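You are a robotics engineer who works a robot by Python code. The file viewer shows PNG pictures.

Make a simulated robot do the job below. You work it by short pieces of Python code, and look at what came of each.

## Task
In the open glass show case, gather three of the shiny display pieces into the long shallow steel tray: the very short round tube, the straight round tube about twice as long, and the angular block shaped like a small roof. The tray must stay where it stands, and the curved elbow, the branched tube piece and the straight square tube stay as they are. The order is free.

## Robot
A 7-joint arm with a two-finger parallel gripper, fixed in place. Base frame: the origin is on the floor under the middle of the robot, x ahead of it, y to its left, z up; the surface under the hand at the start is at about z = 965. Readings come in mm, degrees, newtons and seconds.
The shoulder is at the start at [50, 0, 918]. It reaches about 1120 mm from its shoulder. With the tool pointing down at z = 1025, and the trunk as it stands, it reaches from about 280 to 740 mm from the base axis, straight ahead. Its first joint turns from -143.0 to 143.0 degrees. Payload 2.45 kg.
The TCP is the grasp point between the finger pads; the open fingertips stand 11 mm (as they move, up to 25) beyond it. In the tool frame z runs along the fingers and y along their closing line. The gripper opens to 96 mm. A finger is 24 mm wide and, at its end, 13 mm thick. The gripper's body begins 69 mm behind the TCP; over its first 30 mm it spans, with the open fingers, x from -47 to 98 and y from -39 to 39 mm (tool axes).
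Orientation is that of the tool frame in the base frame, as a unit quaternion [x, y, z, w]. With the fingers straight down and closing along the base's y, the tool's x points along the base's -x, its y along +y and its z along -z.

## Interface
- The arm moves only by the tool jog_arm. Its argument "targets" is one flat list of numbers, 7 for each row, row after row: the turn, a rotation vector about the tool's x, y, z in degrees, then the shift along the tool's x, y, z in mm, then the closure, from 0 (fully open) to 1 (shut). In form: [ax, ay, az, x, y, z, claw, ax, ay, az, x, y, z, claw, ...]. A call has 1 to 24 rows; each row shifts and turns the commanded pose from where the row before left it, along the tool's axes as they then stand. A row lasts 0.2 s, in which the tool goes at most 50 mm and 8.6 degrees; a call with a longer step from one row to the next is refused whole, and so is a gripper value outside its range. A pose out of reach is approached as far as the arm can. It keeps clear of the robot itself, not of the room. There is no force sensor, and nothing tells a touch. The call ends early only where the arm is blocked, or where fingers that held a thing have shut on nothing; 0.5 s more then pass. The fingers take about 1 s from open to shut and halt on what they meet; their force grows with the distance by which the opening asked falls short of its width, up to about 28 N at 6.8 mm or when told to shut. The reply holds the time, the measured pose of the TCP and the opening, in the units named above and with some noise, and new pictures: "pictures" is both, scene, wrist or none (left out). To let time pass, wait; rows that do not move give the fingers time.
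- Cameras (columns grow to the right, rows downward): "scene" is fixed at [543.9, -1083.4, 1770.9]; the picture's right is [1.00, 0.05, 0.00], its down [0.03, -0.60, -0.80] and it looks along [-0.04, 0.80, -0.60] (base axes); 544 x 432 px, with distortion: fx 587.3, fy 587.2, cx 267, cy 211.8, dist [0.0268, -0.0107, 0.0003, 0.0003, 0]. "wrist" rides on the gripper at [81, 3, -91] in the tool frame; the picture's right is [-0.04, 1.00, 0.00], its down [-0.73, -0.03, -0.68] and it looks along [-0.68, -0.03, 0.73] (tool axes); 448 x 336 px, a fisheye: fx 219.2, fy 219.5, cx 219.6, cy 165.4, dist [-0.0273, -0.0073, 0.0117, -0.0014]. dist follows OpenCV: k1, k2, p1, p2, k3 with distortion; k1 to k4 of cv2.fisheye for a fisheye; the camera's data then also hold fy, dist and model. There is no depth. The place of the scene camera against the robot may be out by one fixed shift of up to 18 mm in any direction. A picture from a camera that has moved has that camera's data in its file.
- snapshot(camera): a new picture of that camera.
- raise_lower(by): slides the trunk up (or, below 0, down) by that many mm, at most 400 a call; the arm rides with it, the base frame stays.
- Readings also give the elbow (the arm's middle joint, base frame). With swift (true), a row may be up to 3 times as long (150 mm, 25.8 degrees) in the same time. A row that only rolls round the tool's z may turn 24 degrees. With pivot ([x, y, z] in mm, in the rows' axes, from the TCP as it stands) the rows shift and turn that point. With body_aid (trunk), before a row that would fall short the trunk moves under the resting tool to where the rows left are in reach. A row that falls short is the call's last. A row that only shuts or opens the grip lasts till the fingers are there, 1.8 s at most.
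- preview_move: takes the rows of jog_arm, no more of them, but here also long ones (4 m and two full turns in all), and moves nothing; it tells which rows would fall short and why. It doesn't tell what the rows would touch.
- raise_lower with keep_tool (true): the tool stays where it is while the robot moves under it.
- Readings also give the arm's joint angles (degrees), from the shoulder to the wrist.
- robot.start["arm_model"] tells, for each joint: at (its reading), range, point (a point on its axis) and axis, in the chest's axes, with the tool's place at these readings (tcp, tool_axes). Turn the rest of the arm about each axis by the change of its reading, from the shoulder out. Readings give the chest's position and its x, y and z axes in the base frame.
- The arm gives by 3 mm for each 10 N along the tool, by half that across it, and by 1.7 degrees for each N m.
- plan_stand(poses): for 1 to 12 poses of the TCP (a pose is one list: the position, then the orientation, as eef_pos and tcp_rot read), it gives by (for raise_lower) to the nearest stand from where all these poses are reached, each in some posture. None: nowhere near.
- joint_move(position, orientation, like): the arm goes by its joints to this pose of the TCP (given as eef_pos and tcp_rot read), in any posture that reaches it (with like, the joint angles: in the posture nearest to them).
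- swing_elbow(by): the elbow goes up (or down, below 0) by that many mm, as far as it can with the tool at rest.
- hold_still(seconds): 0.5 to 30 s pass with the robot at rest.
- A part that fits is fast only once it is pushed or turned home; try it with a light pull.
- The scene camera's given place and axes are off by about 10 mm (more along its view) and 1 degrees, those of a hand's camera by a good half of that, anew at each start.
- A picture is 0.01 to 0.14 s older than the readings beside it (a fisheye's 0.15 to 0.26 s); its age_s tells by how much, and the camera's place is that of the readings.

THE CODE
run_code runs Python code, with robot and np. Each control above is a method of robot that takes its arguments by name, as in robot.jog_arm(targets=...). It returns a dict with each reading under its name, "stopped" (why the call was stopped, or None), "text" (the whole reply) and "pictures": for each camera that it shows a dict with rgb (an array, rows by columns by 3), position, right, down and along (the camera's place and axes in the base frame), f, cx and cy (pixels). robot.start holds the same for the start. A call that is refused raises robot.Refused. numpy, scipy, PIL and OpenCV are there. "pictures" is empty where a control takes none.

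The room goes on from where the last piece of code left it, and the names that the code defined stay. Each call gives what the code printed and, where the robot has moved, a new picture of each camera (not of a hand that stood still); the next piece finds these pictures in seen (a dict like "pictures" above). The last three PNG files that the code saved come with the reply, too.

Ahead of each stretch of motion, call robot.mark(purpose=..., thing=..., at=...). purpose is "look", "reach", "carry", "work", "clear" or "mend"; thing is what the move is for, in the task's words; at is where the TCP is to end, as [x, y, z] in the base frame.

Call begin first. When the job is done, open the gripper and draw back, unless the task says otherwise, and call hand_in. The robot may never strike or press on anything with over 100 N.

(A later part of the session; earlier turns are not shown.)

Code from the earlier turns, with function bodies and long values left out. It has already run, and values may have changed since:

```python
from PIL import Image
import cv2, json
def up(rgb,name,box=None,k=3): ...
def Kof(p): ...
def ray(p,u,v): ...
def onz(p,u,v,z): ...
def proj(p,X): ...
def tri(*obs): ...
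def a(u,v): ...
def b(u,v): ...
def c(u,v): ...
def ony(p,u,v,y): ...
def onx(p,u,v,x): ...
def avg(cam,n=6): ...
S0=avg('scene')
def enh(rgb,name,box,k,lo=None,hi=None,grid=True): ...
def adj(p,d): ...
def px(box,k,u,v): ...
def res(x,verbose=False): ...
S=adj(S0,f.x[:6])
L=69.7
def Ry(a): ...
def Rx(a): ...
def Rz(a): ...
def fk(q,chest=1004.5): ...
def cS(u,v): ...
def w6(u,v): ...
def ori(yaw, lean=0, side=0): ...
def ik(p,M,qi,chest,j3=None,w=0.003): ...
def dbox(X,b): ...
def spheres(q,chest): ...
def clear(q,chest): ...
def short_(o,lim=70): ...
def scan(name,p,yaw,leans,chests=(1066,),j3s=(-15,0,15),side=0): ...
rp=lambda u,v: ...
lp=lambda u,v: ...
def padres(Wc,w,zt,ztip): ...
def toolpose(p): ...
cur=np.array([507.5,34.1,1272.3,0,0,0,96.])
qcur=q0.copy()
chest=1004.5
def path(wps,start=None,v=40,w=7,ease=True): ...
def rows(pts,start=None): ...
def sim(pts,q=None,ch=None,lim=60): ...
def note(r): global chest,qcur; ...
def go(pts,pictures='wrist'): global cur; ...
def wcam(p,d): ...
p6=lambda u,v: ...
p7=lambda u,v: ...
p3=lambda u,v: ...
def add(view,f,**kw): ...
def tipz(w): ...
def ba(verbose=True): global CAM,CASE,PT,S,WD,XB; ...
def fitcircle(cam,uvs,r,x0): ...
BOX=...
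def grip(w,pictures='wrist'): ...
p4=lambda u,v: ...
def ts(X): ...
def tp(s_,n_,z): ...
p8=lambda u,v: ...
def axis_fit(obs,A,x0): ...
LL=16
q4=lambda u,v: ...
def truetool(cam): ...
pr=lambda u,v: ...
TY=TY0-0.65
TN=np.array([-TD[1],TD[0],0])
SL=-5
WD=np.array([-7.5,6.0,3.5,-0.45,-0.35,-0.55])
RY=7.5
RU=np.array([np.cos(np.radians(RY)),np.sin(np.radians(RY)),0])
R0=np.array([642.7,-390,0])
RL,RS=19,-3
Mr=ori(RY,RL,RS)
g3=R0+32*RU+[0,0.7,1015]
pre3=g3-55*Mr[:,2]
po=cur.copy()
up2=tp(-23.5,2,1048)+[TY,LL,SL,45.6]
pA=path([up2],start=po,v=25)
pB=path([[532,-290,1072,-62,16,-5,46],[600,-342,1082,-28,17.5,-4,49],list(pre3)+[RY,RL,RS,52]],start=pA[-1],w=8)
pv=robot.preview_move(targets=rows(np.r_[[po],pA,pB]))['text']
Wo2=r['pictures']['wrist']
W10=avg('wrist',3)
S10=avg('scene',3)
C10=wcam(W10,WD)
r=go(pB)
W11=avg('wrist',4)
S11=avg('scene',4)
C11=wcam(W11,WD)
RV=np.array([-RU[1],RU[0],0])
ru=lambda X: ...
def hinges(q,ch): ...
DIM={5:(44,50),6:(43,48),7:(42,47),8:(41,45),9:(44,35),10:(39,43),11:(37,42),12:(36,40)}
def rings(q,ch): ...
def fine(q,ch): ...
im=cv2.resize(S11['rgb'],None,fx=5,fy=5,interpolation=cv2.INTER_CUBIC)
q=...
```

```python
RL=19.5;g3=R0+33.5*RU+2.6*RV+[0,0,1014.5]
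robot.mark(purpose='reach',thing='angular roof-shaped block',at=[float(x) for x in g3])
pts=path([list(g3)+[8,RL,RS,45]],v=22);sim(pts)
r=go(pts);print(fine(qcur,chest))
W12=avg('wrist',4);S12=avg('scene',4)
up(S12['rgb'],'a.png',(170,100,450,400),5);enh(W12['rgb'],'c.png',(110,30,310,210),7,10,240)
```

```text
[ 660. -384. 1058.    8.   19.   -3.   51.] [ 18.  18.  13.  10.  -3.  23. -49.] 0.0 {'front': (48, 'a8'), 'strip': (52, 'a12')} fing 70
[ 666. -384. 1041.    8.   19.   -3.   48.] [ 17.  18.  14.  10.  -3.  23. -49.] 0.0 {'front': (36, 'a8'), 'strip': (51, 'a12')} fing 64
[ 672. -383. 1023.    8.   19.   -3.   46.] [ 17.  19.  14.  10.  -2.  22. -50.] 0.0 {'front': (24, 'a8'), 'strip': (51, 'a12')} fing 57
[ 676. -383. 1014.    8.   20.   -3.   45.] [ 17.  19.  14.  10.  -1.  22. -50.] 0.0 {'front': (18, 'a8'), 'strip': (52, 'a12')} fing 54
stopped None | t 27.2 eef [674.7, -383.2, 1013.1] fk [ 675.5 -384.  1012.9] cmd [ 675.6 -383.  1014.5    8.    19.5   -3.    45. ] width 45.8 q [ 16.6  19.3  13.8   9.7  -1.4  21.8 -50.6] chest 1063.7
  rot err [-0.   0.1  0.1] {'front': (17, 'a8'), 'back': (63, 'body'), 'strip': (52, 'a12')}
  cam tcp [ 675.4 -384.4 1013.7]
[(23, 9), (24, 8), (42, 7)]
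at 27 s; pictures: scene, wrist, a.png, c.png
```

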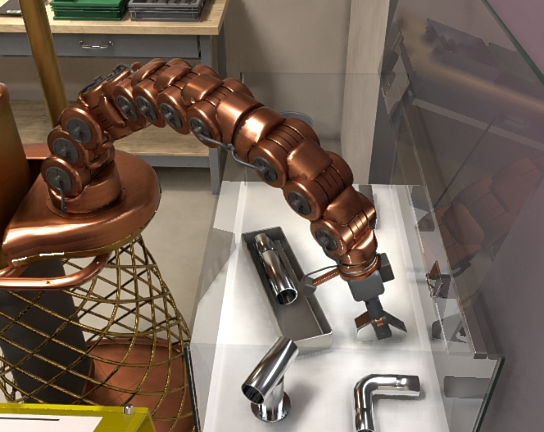

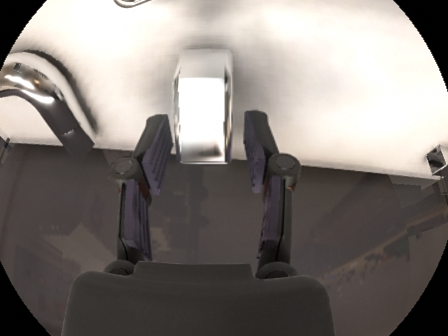

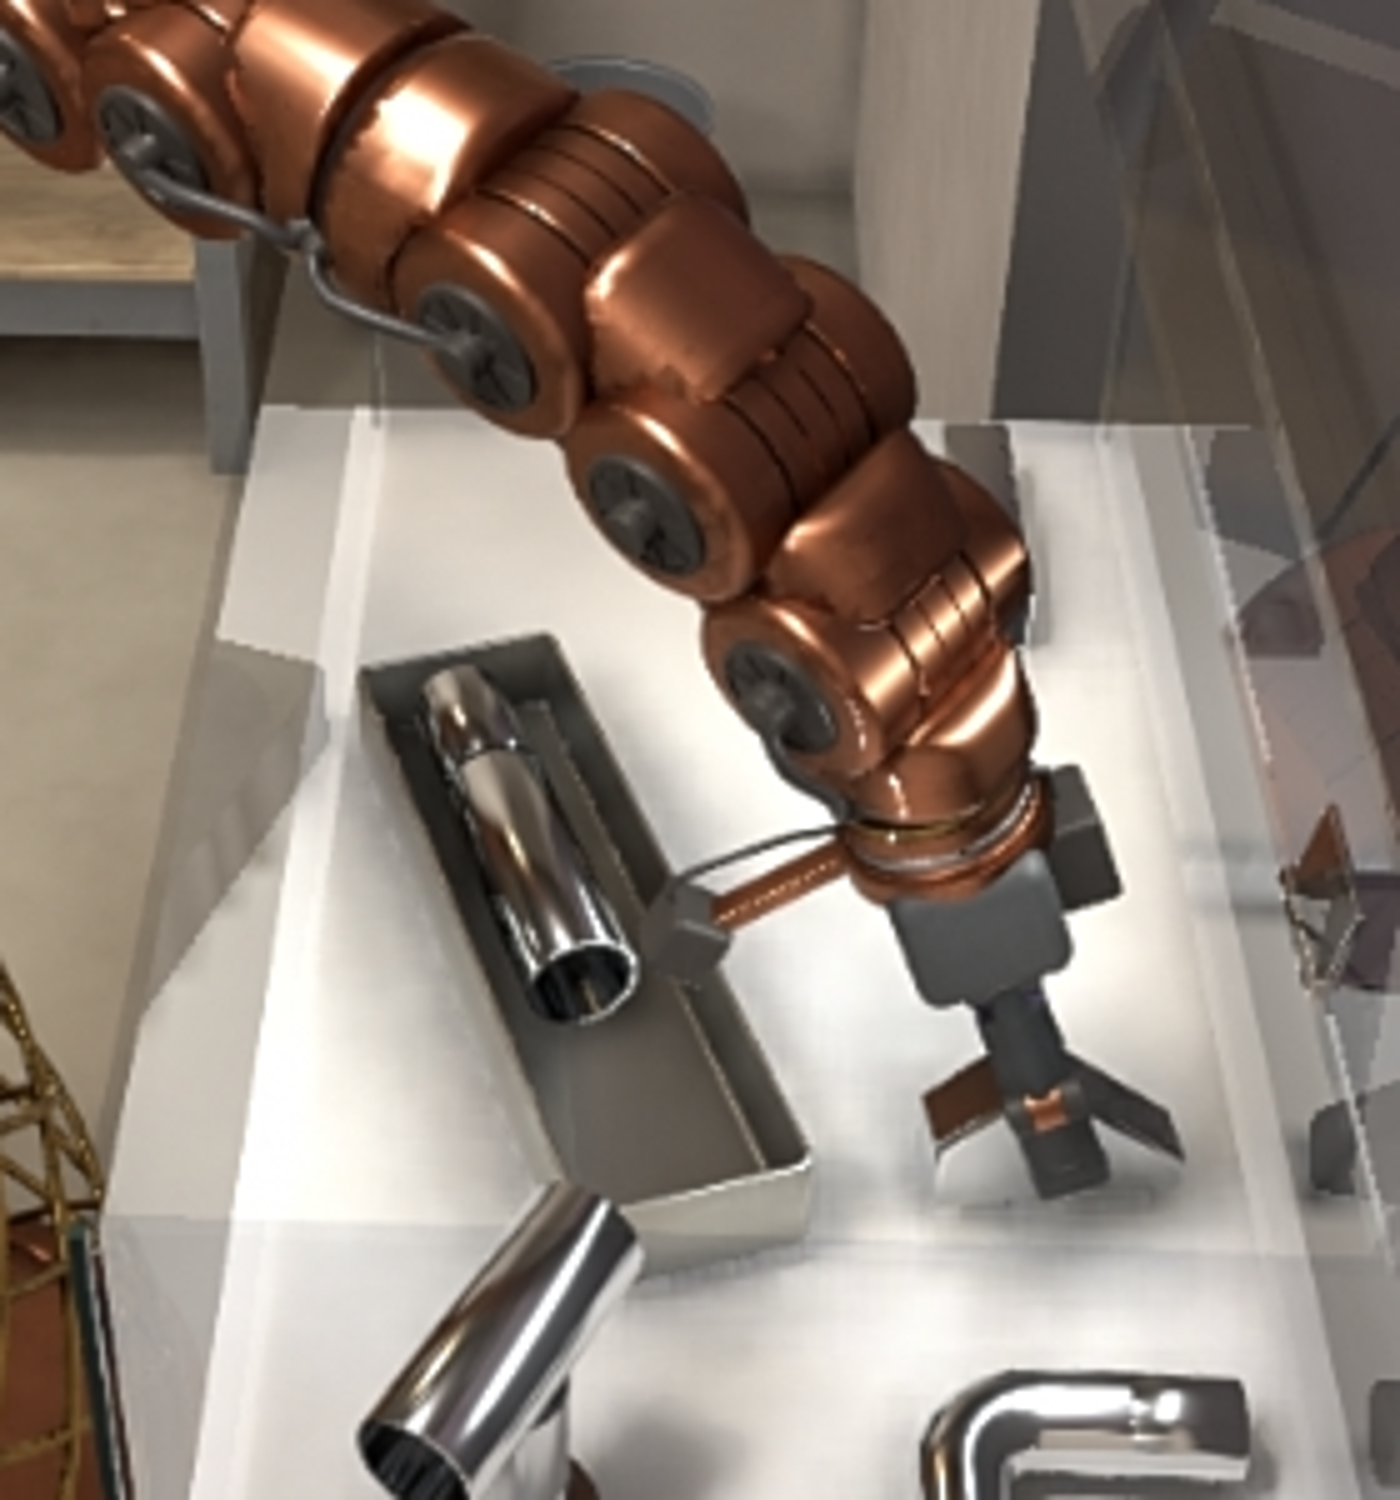

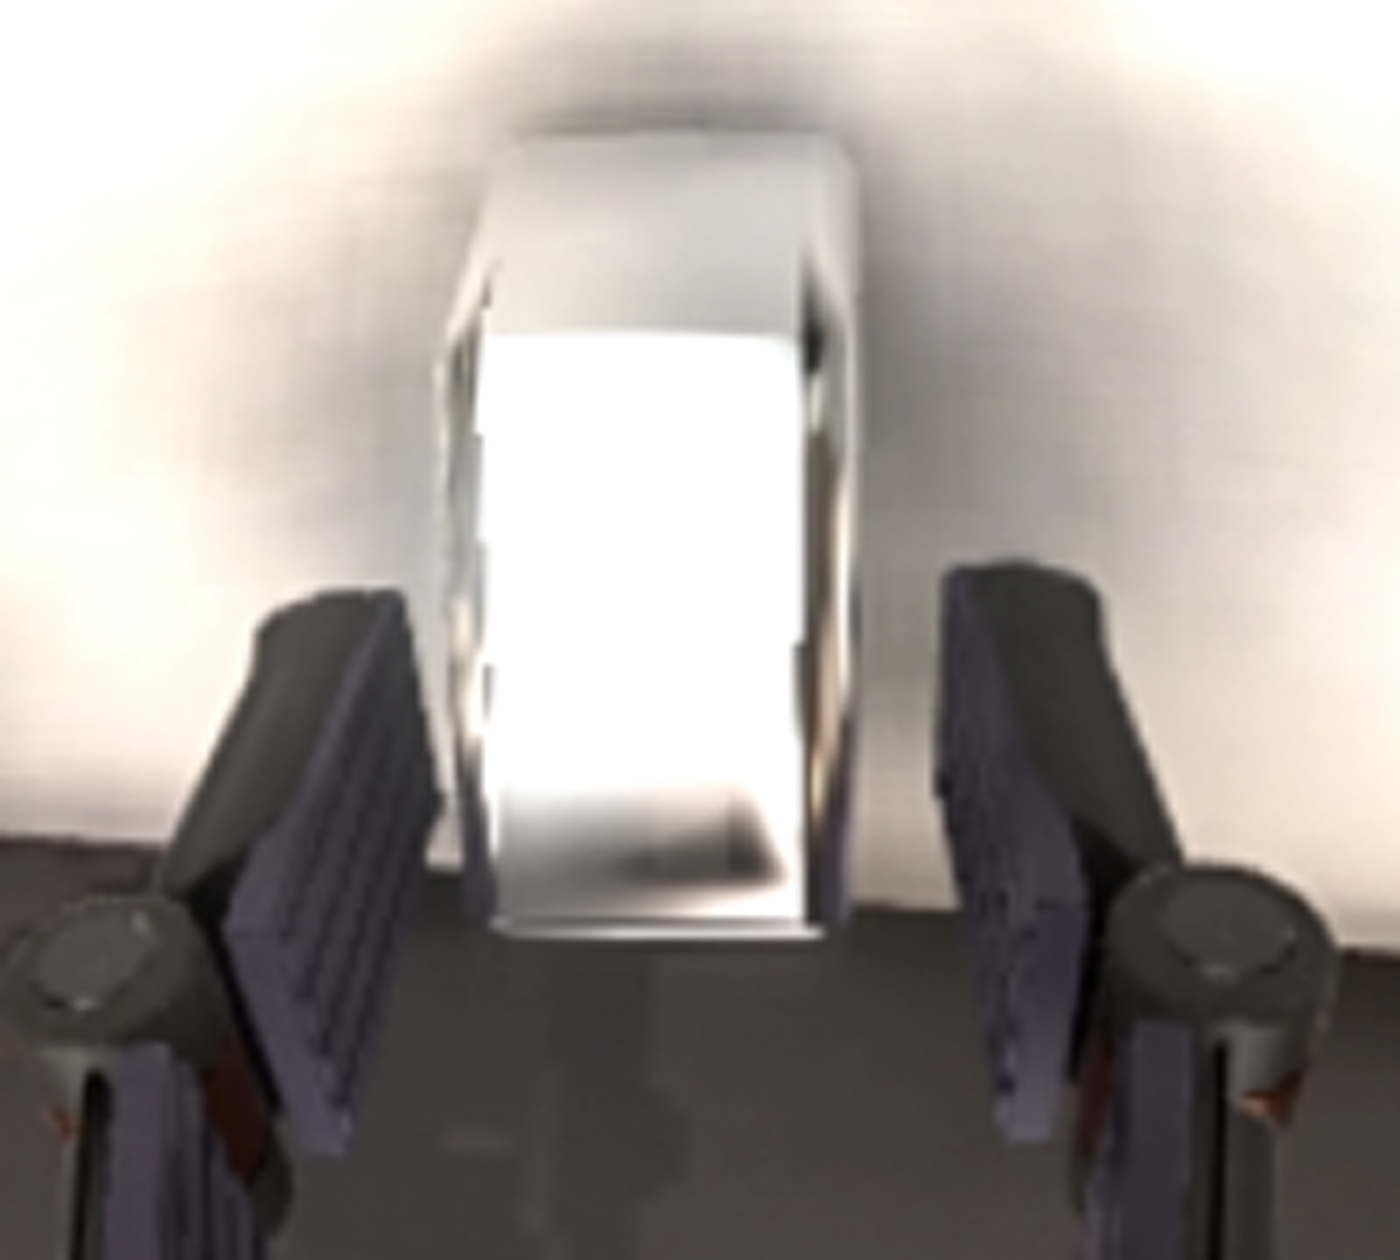

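```python
p2=cur.copy();p2[6]=0
hov=tp(80,1,1075)+[TY,RL,RS,0]
ptsD=path([[666,-383,1062,7,RL,RS,0],[612,-376,1090,-30,RL,RS,0],hov],start=p2,w=7.5,v=30)
q=sim(ptsD);q=sim(path([tp(81,0,1017)+[TY,RL,RS,0]],start=ptsD[-1]),q)
pv=robot.preview_move(targets=rows(np.r_[[p2],ptsD]))['text'];print(pv);assert 'every row' in pv
r=grip(0);G3=r['pictures']['wrist'];enh(G3['rgb'],'c.png',(110,30,310,210),7,10,240)
assert 24<r['width']<34
robot.mark(purpose='carry',thing='angular roof-shaped block',at=[float(x) for x in tp(81,0,1017)])
r=go(ptsD)
W13=avg('wrist',4);S13=avg('scene',4)
up(S13['rgb'],'a.png',(170,100,450,400),5);up(W13['rgb'],'b.png',(0,0,360,290),4)
```

```text
[ 674. -383. 1028.    8.   20.   -3.    0.] [ 17.  19.  14.  10.  -2.  22. -50.] 0.0 {'front': (27, 'a8'), 'strip': (49, 'a12')} fing 59
[ 669. -383. 1056.    7.   20.   -3.    0.] [ 17.  18.  13.   9.  -3.  23. -49.] 0.0 {'front': (44, 'a8'), 'strip': (45, 'a12')} fing 64
[ 655. -382. 1074.    2.   20.   -3.    0.] [ 18.  17.  13.  11.  -5.  23. -42.] 0.0 {'strip': (54, 'body')} fing 79
[ 645. -381. 1081.   -5.   20.   -3.    0.] [ 20.  16.  12.  12.  -8.  21. -33.] 0.0 {'strip': (59, 'body')} fing 88
[ 637. -380. 1085.  -12.   20.   -3.    0.] [ 21.  15.  10.  13. -10.  20. -24.] 0.0 {} fing 96
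[ 628. -378. 1088.  -19.   20.   -3.    0.] [ 23.  14.   9.  15. -11.  20. -15.] 0.0 {} fing 104
[ 619. -377. 1090.  -26.   20.   -3.    0.] [ 25.  14.   7.  15. -12.  19.  -6.] 0.0 {} fing 112
[ 608. -375. 1090.  -33.   20.   -3.    0.] [ 27.  13.   5.  16. -12.  19.   3.] 0.0 {} fing 123
[ 596. -374. 1090.  -39.   20.   -3.    0.] [ 29.  13.   3.  17. -12.  18.  11.] 0.0 {} fing 135
[ 584. -372. 1088.  -46.   20.   -3.    0.] [ 30.  12.   1.  18. -11.  18.  19.] 0.0 {} fing 138
[ 572. -370. 1086.  -53.   20.   -3.    0.] [ 32.  12.  -1.  18. -11.  18.  27.] 0.0 {} fing 127
[ 559. -369. 1083.  -60.   20.   -3.    0.] [ 33.  12.  -3.  19. -10.  18.  35.] 0.0 {} fing 115
[ 546. -367. 1078.  -67.   20.   -3.    0.] [35. 11. -4. 19. -9. 18. 42.] 0.0 {} fing 103
[ 539. -366. 1075.  -71.   20.   -3.    0.] [36. 11. -5. 20. -8. 18. 45.] 0.0 {} fing 97
[ 539. -366. 1046.  -71.   20.   -3.    0.] [36. 12. -6. 20. -8. 17. 46.] 0.0 {'front': (50, 'a10')} fing 97
[ 539. -367. 1017.  -71.   20.   -3.    0.] [36. 12. -6. 21. -8. 15. 47.] 0.0 {'front': (36, 'a10')} fing 96
every row is in reach
stopped None | t 28.2 eef [674.6, -384.4, 1014.1] fk [ 675.4 -385.3 1016.4] cmd [ 675.6 -383.  1014.5    8.    19.5   -3.     0. ] width 29.9 q [ 16.7  19.2  13.8   9.7  -1.4  21.8 -50.6] chest 1063.7
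  rot err [ 0.1 -0.   0.1] {'front': (19, 'a8'), 'back': (63, 'body'), 'strip': (52, 'a12')}
  cam tcp [ 675.1 -384.3 1014.3]
stopped None | t 31.5 eef [537.5, -366.9, 1074.3] fk [ 539.6 -368.2 1076.7] cmd [ 539.3 -365.8 1075.   -70.8   19.5   -3.     0. ] width 29.9 q [ 33.9  11.2  -3.6  19.7 -11.3  18.2  46.8] chest 1063.7
  rot err [-0.2 -0.1 -0. ] {'front': (62, 'a11')}
  cam tcp [ 539.5 -366.5 1075.4]
at 31 s; pictures: scene, wrist, c.png, a.png, b.png
```

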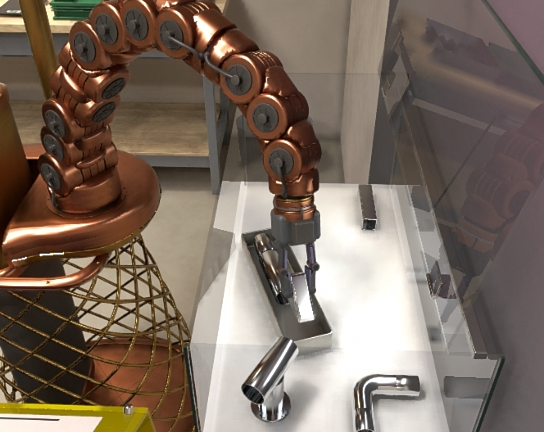

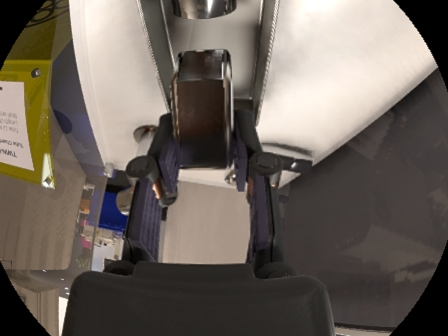

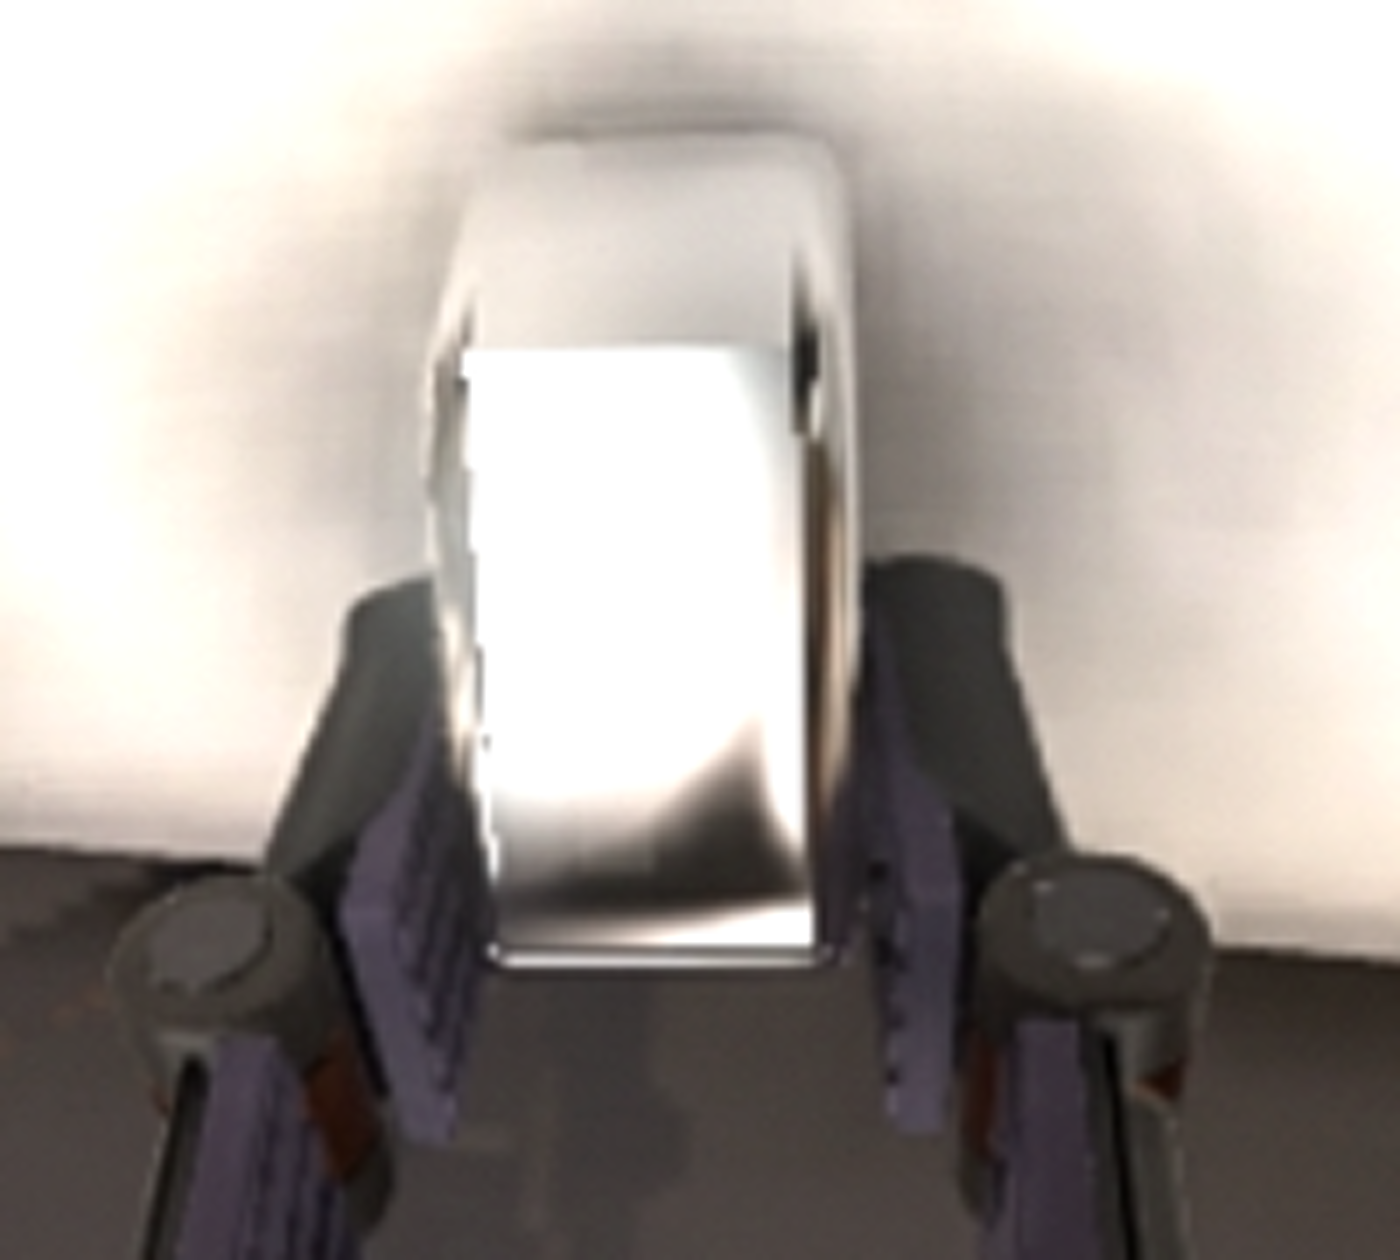

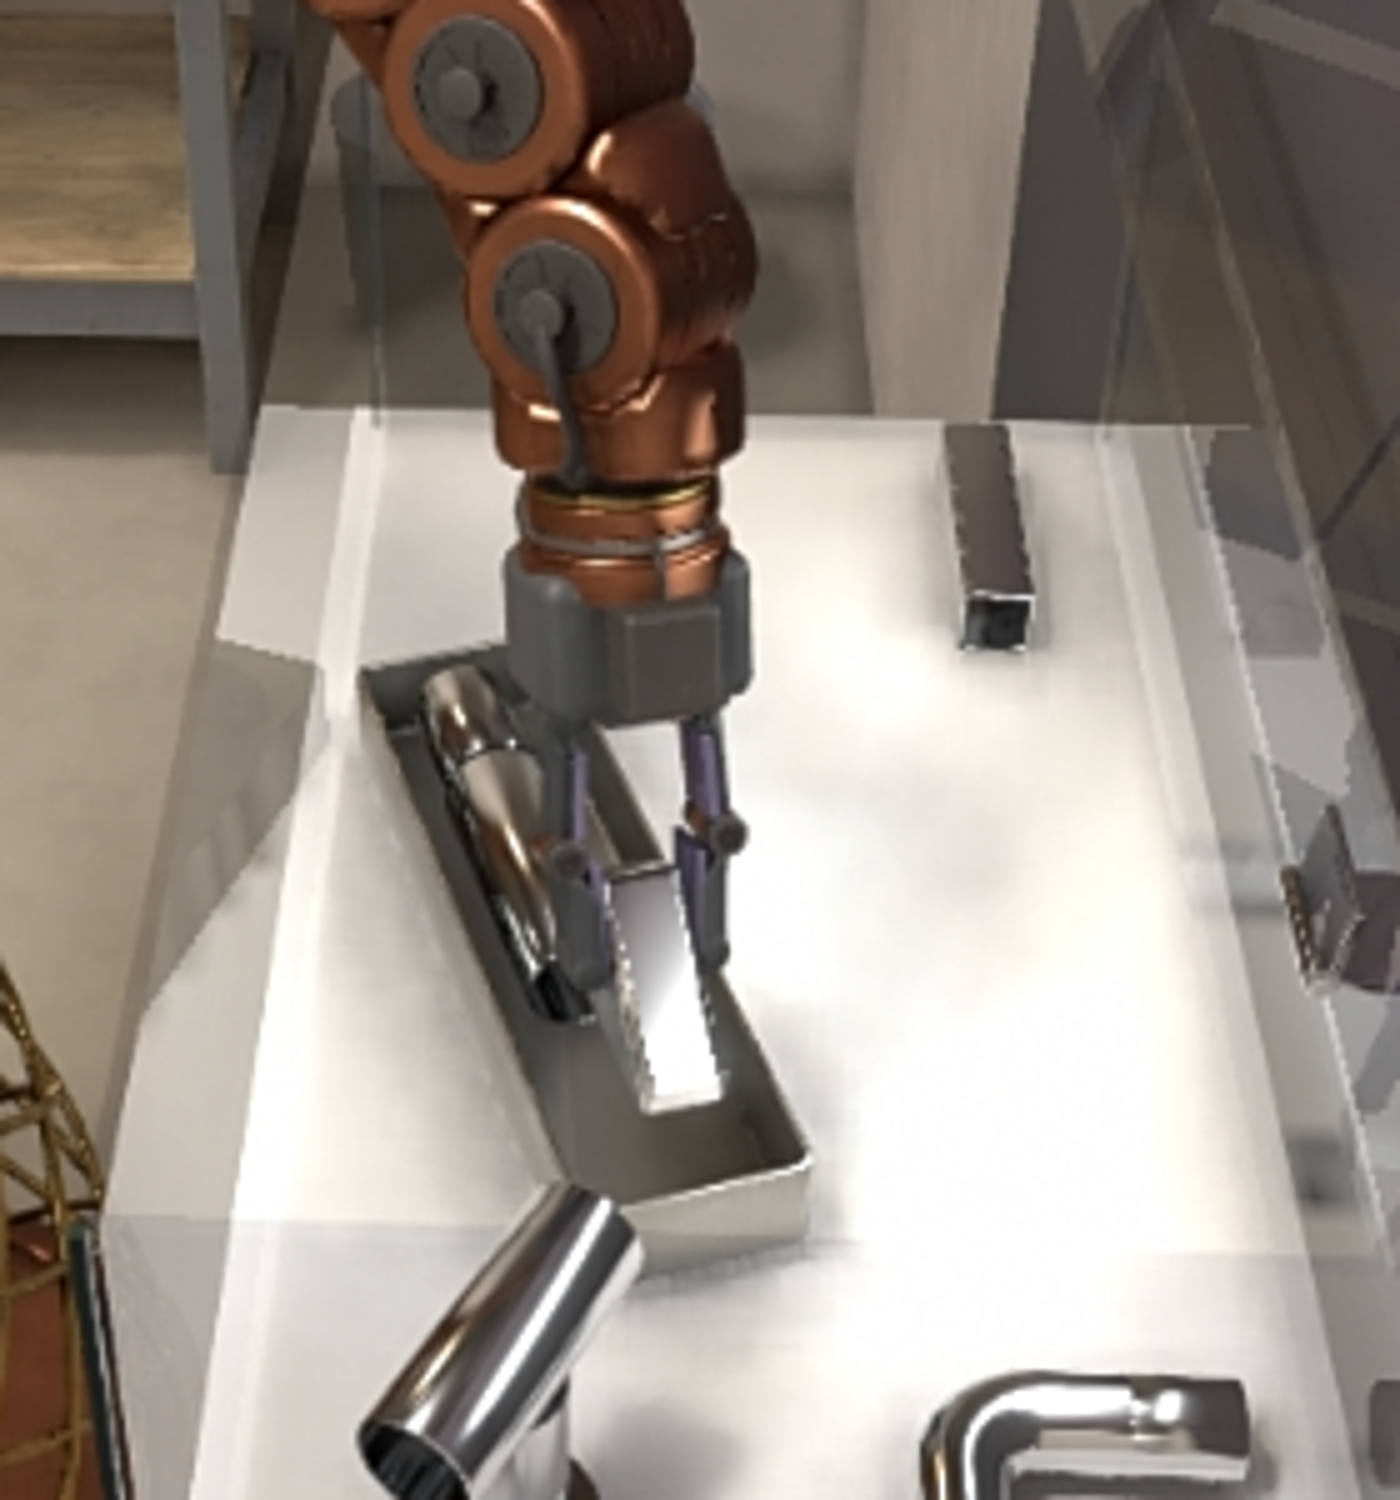

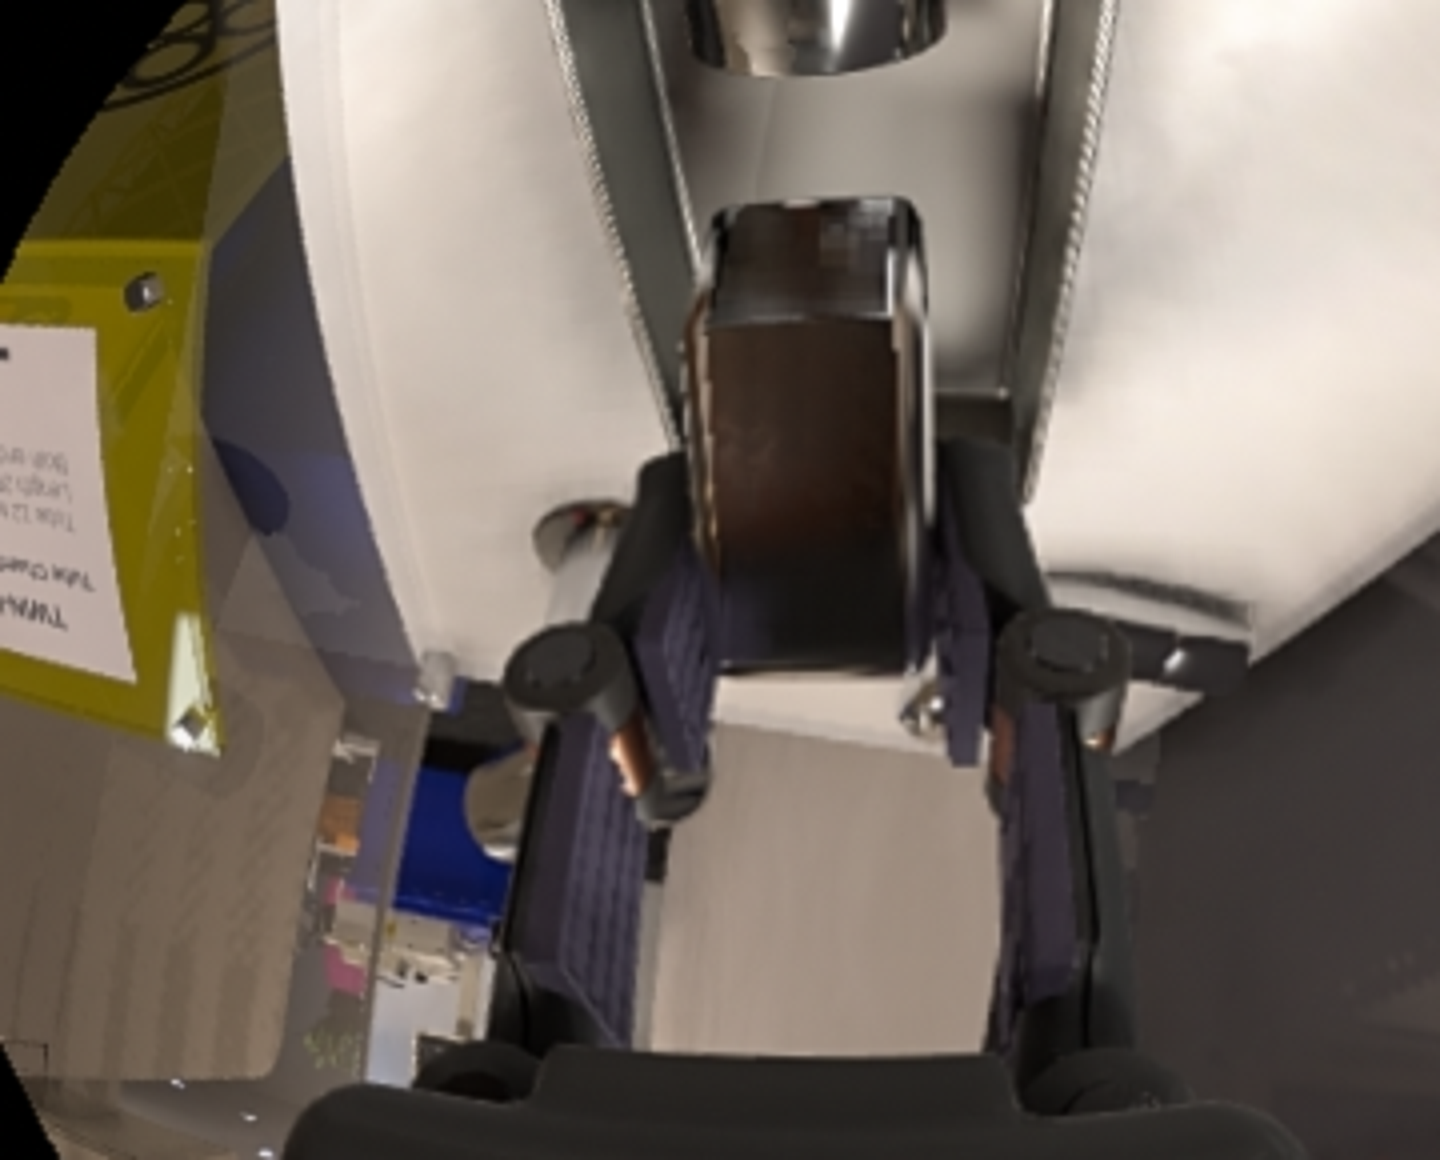

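```python
C13=wcam(W13,WD);t13,M13=toolpose(W13)
for nm,l in dict(left_in=((560,10),(610,220),(680,440)),right_in=((1100,10),(1070,240),(1020,490))).items(): print(nm,[ts(onz(C13,*q4(*t),1003.5))[:2] for t in l])
print('long end',ts(onz(C13,*q4(790,77),1008.5)),'end wall foot',ts(onz(C13,*q4(970,395),967.5)),'tcp',ts(t13))
print('block rear foot',ts(onz(C13,*q4(815,199),t13[2]-49)),'ridge',ts(onz(C13,*q4(815,668),t13[2]+8)))
s5=lambda u,v:px((170,100),5,u,v)
print('scene: block nose',ts(onz(S,*s5(685,1097),t13[2]-39)),'ridge',ts(onz(S,*s5(640,873),t13[2]+8)),'end wall',ts(onz(S,*s5(720,1182),1003.5)),'long end',ts(onz(S,*s5(582,945),1008.5)))
```

```text
left_in [array([ 22. , -40.1]), array([ 64.8, -41.1]), array([126.1, -40.2])]
right_in [array([26. , 39.6]), array([71.3, 39.7]), array([143.9,  37.5])]
long end [  37.    -5.6 1008.5] end wall foot [148.7  26.9 967.5] tcp [  80.8    1.  1075.4]
block rear foot [  49.1   -1.2 1026.4] ridge [  80.1    0.7 1083.4]
scene: block nose [ 138.8   -2.7 1036.4] ridge [  79.8    0.5 1083.4] end wall [ 149.8    6.9 1003.5] long end [  34.8   -4.7 1008.5]
at 31 s; pictures: none, as the robot has not moved
```

```python
pts=path([tp(80,0.5,1045)+[TY,RL,-1.2,0],tp(80,0.5,1016.8)+[TY,RL,0,0]],v=18)
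q=sim(pts);print(fine(q,chest))
robot.mark(purpose='carry',thing='angular roof-shaped block',at=[float(x) for x in pts[-1][:3]])
r=go(pts)
W14=avg('wrist',3);S14=avg('scene',3)
up(S14['rgb'],'a.png',(170,100,450,400),5);up(W14['rgb'],'b.png',(0,0,360,290),4)
```

```text
[ 539. -366. 1068.  -71.   20.   -3.    0.] [ 34.  11.  -3.  20. -11.  18.  47.] 0.0 {'front': (58, 'a11')} fing 97
[ 539. -366. 1053.  -71.   20.   -2.    0.] [ 34.  11.  -3.  21. -11.  17.  47.] 0.0 {'front': (50, 'a11')} fing 96
[ 539. -366. 1039.  -71.   20.   -1.    0.] [ 34.  12.  -3.  21. -11.  16.  48.] 0.0 {'front': (40, 'a10')} fing 96
[ 539. -366. 1024.  -71.   20.   -0.    0.] [ 34.  12.  -3.  22. -11.  15.  48.] 0.0 {'front': (31, 'a10')} fing 95
[ 539. -366. 1017.  -71.   20.    0.    0.] [ 34.  12.  -3.  22. -11.  14.  48.] 0.0 {'front': (26, 'a10')} fing 95
[(30, 11), (43, 10), (48, 12)]
stopped None | t 32.7 eef [539.1, -366.4, 1017.7] fk [ 541.  -367.8 1019.8] cmd [ 538.8 -365.9 1016.8  -70.8   19.5    0.     0. ] width 29.9 q [ 34.5  12.   -3.5  21.7 -10.6  14.1  48.3] chest 1063.8
  rot err [-0.2 -0.1 -0. ] {'front': (28, 'a10')}
  cam tcp [ 540.2 -366.8 1017.9]
at 33 s; pictures: scene, wrist, a.png, b.png
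```

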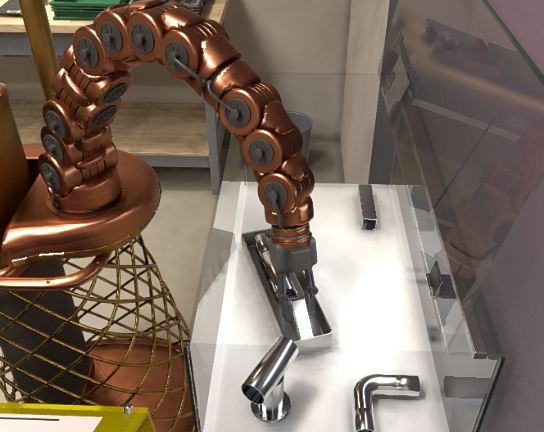

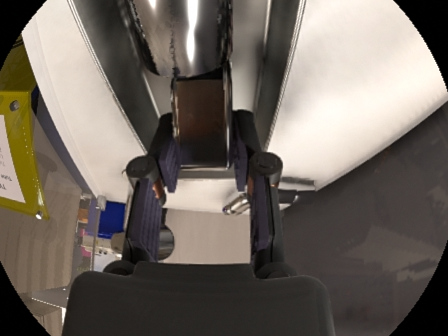

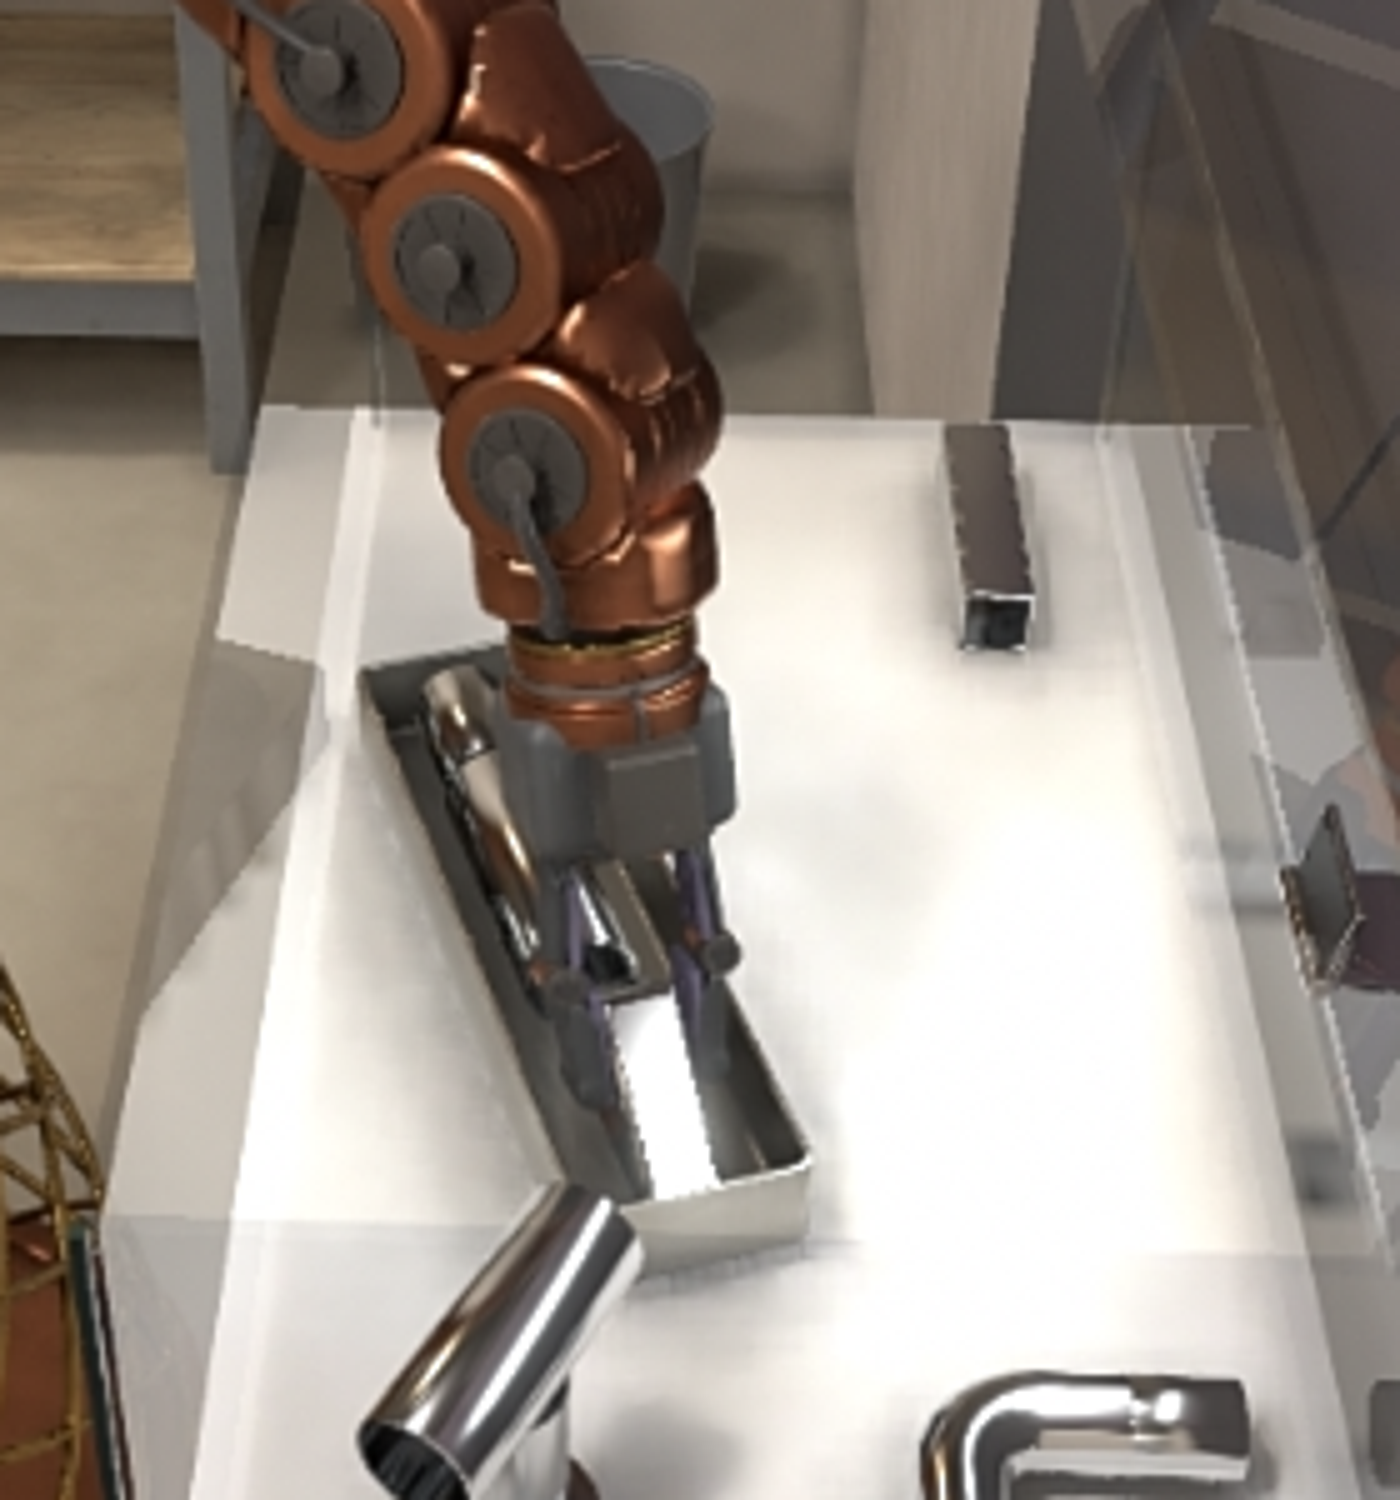

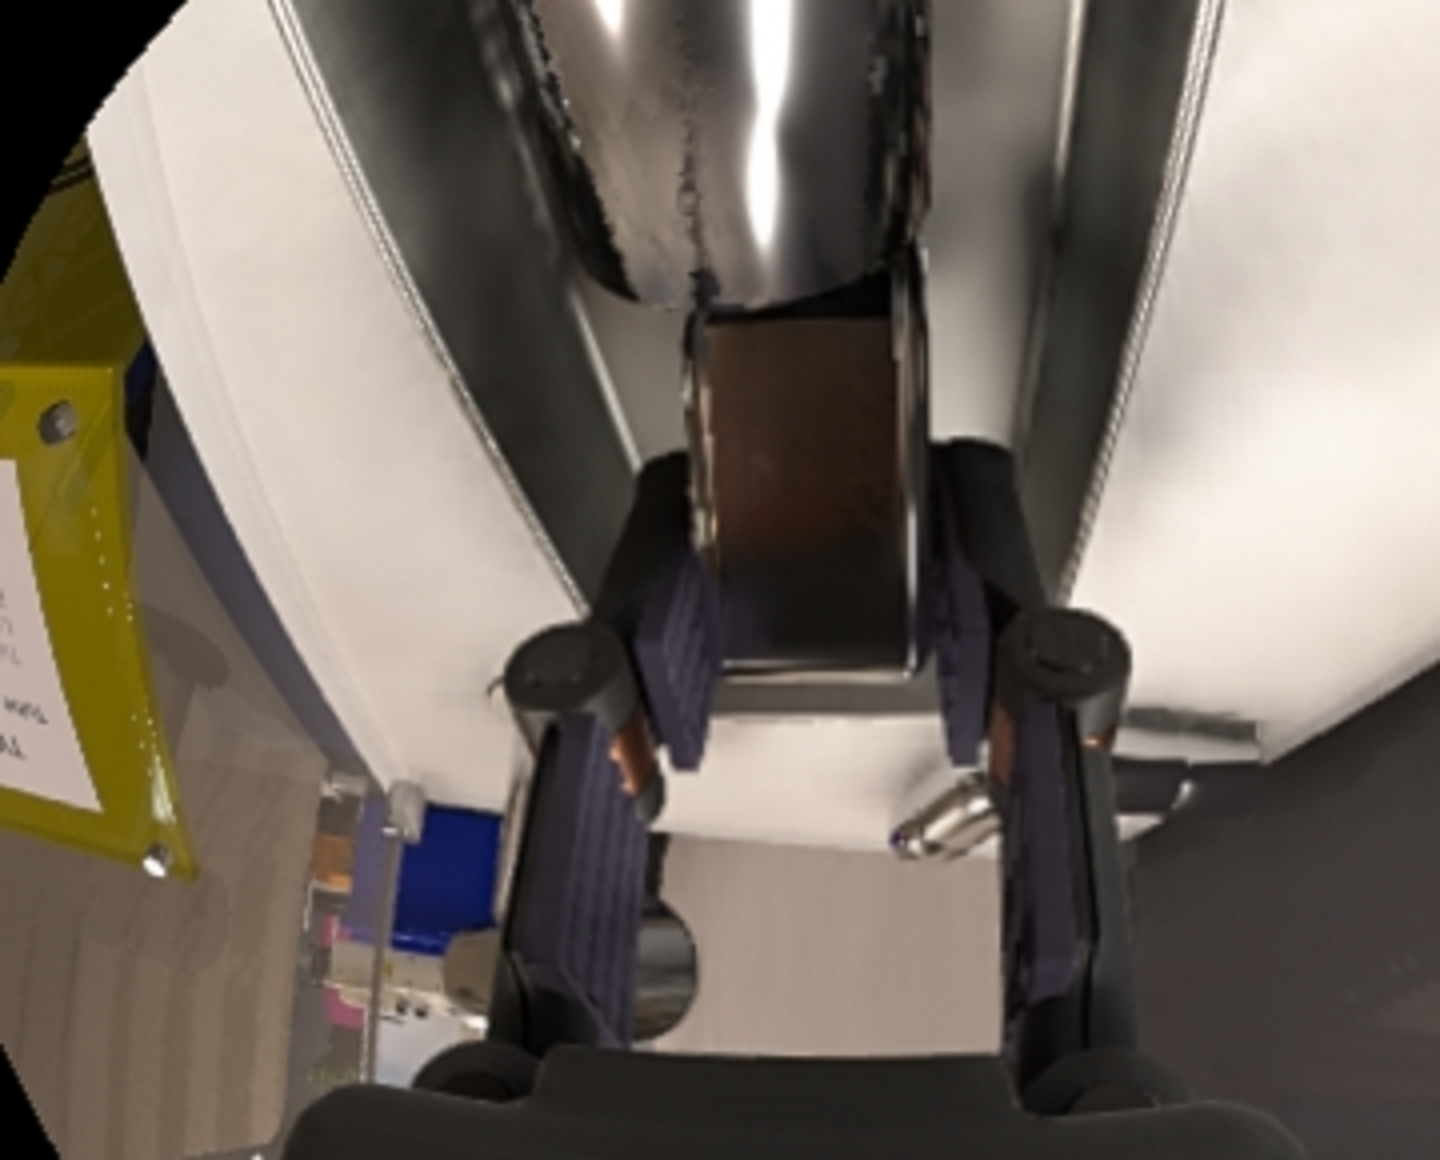

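```python
po=cur.copy();po[6]=38
pE=path([tp(76,0.5,1062)+[TY,RL,0,38],[540,-340,1150,TY,RL,0,70],[540,-300,1285,TY,RL,0,96]],start=po,v=40)
sim(pE)
pv=robot.preview_move(targets=rows(np.r_[[po],pE]))['text'];print(pv);assert 'every row' in pv
robot.mark(purpose='clear',thing='angular roof-shaped block',at=[540,-300,1285])
r=go([po]);assert r['width']>35
r=go(pE)
W15=avg('wrist',3);S15=avg('scene',3)
Image.fromarray(np.hstack([cv2.resize(x['rgb'][170:432,225:445],None,fx=4,fy=4,interpolation=cv2.INTER_CUBIC) for x in (S0,S15)])).save('a.png')
up(W15['rgb'],'b.png',(60,0,380,200),5)
```

```text
[ 538. -365. 1037.  -71.   20.    0.   38.] [ 34.  11.  -3.  22. -11.  15.  47.] 0.0 {'front': (36, 'a10')} fing 77
[ 538. -360. 1076.  -71.   20.    0.   40.] [ 33.  11.  -3.  21. -10.  17.  46.] 0.0 {'front': (51, 'a11')} fing 75
[ 539. -350. 1114.  -71.   20.    0.   55.] [ 32.  10.  -2.  20. -10.  19.  46.] 0.0 {} fing 70
[ 540. -339. 1152.  -71.   20.    0.   71.] [ 31.   9.  -2.  19. -10.  21.  45.] 0.0 {} fing 63
[ 540. -329. 1190.  -71.   20.    0.   80.] [31.  9. -2. 17. -9. 24. 45.] 0.0 {} fing 59
[ 540. -318. 1228.  -71.   20.    0.   88.] [30.  8. -3. 16. -9. 26. 44.] 0.0 {} fing 55
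[ 540. -306. 1266.  -71.   20.    0.   94.] [29.  8. -3. 14. -9. 29. 44.] 0.0 {} fing 64
[ 540. -300. 1285.  -71.   20.    0.   96.] [29.  8. -3. 13. -8. 30. 44.] 0.0 {} fing 63
every row is in reach
stopped None | t 33.3 eef [538.5, -365.4, 1015.4] fk [ 540.3 -366.7 1017.9] cmd [ 538.8 -365.9 1016.8  -70.8   19.5    0.    38. ] width 37.7 q [ 34.5  12.   -3.7  21.8 -10.6  14.   48.5] chest 1063.7
  rot err [-0.2  0.  -0. ] {'front': (28, 'a10')}
  cam tcp [ 539.8 -366.  1016.2]
stopped None | t 35.4 eef [538.3, -300.4, 1283.6] fk [ 539.1 -300.6 1283.8] cmd [ 540.  -300.  1285.   -70.8   19.5    0.    96. ] width 95.7 q [29.1  8.3 -2.9 12.8 -8.4 29.9 43.8] chest 1063.7
  rot err [-0.1 -0.1 -0. ] {}
  cam tcp [ 540.8 -300.  1285.5]
at 35 s; pictures: scene, wrist, a.png, b.png
```

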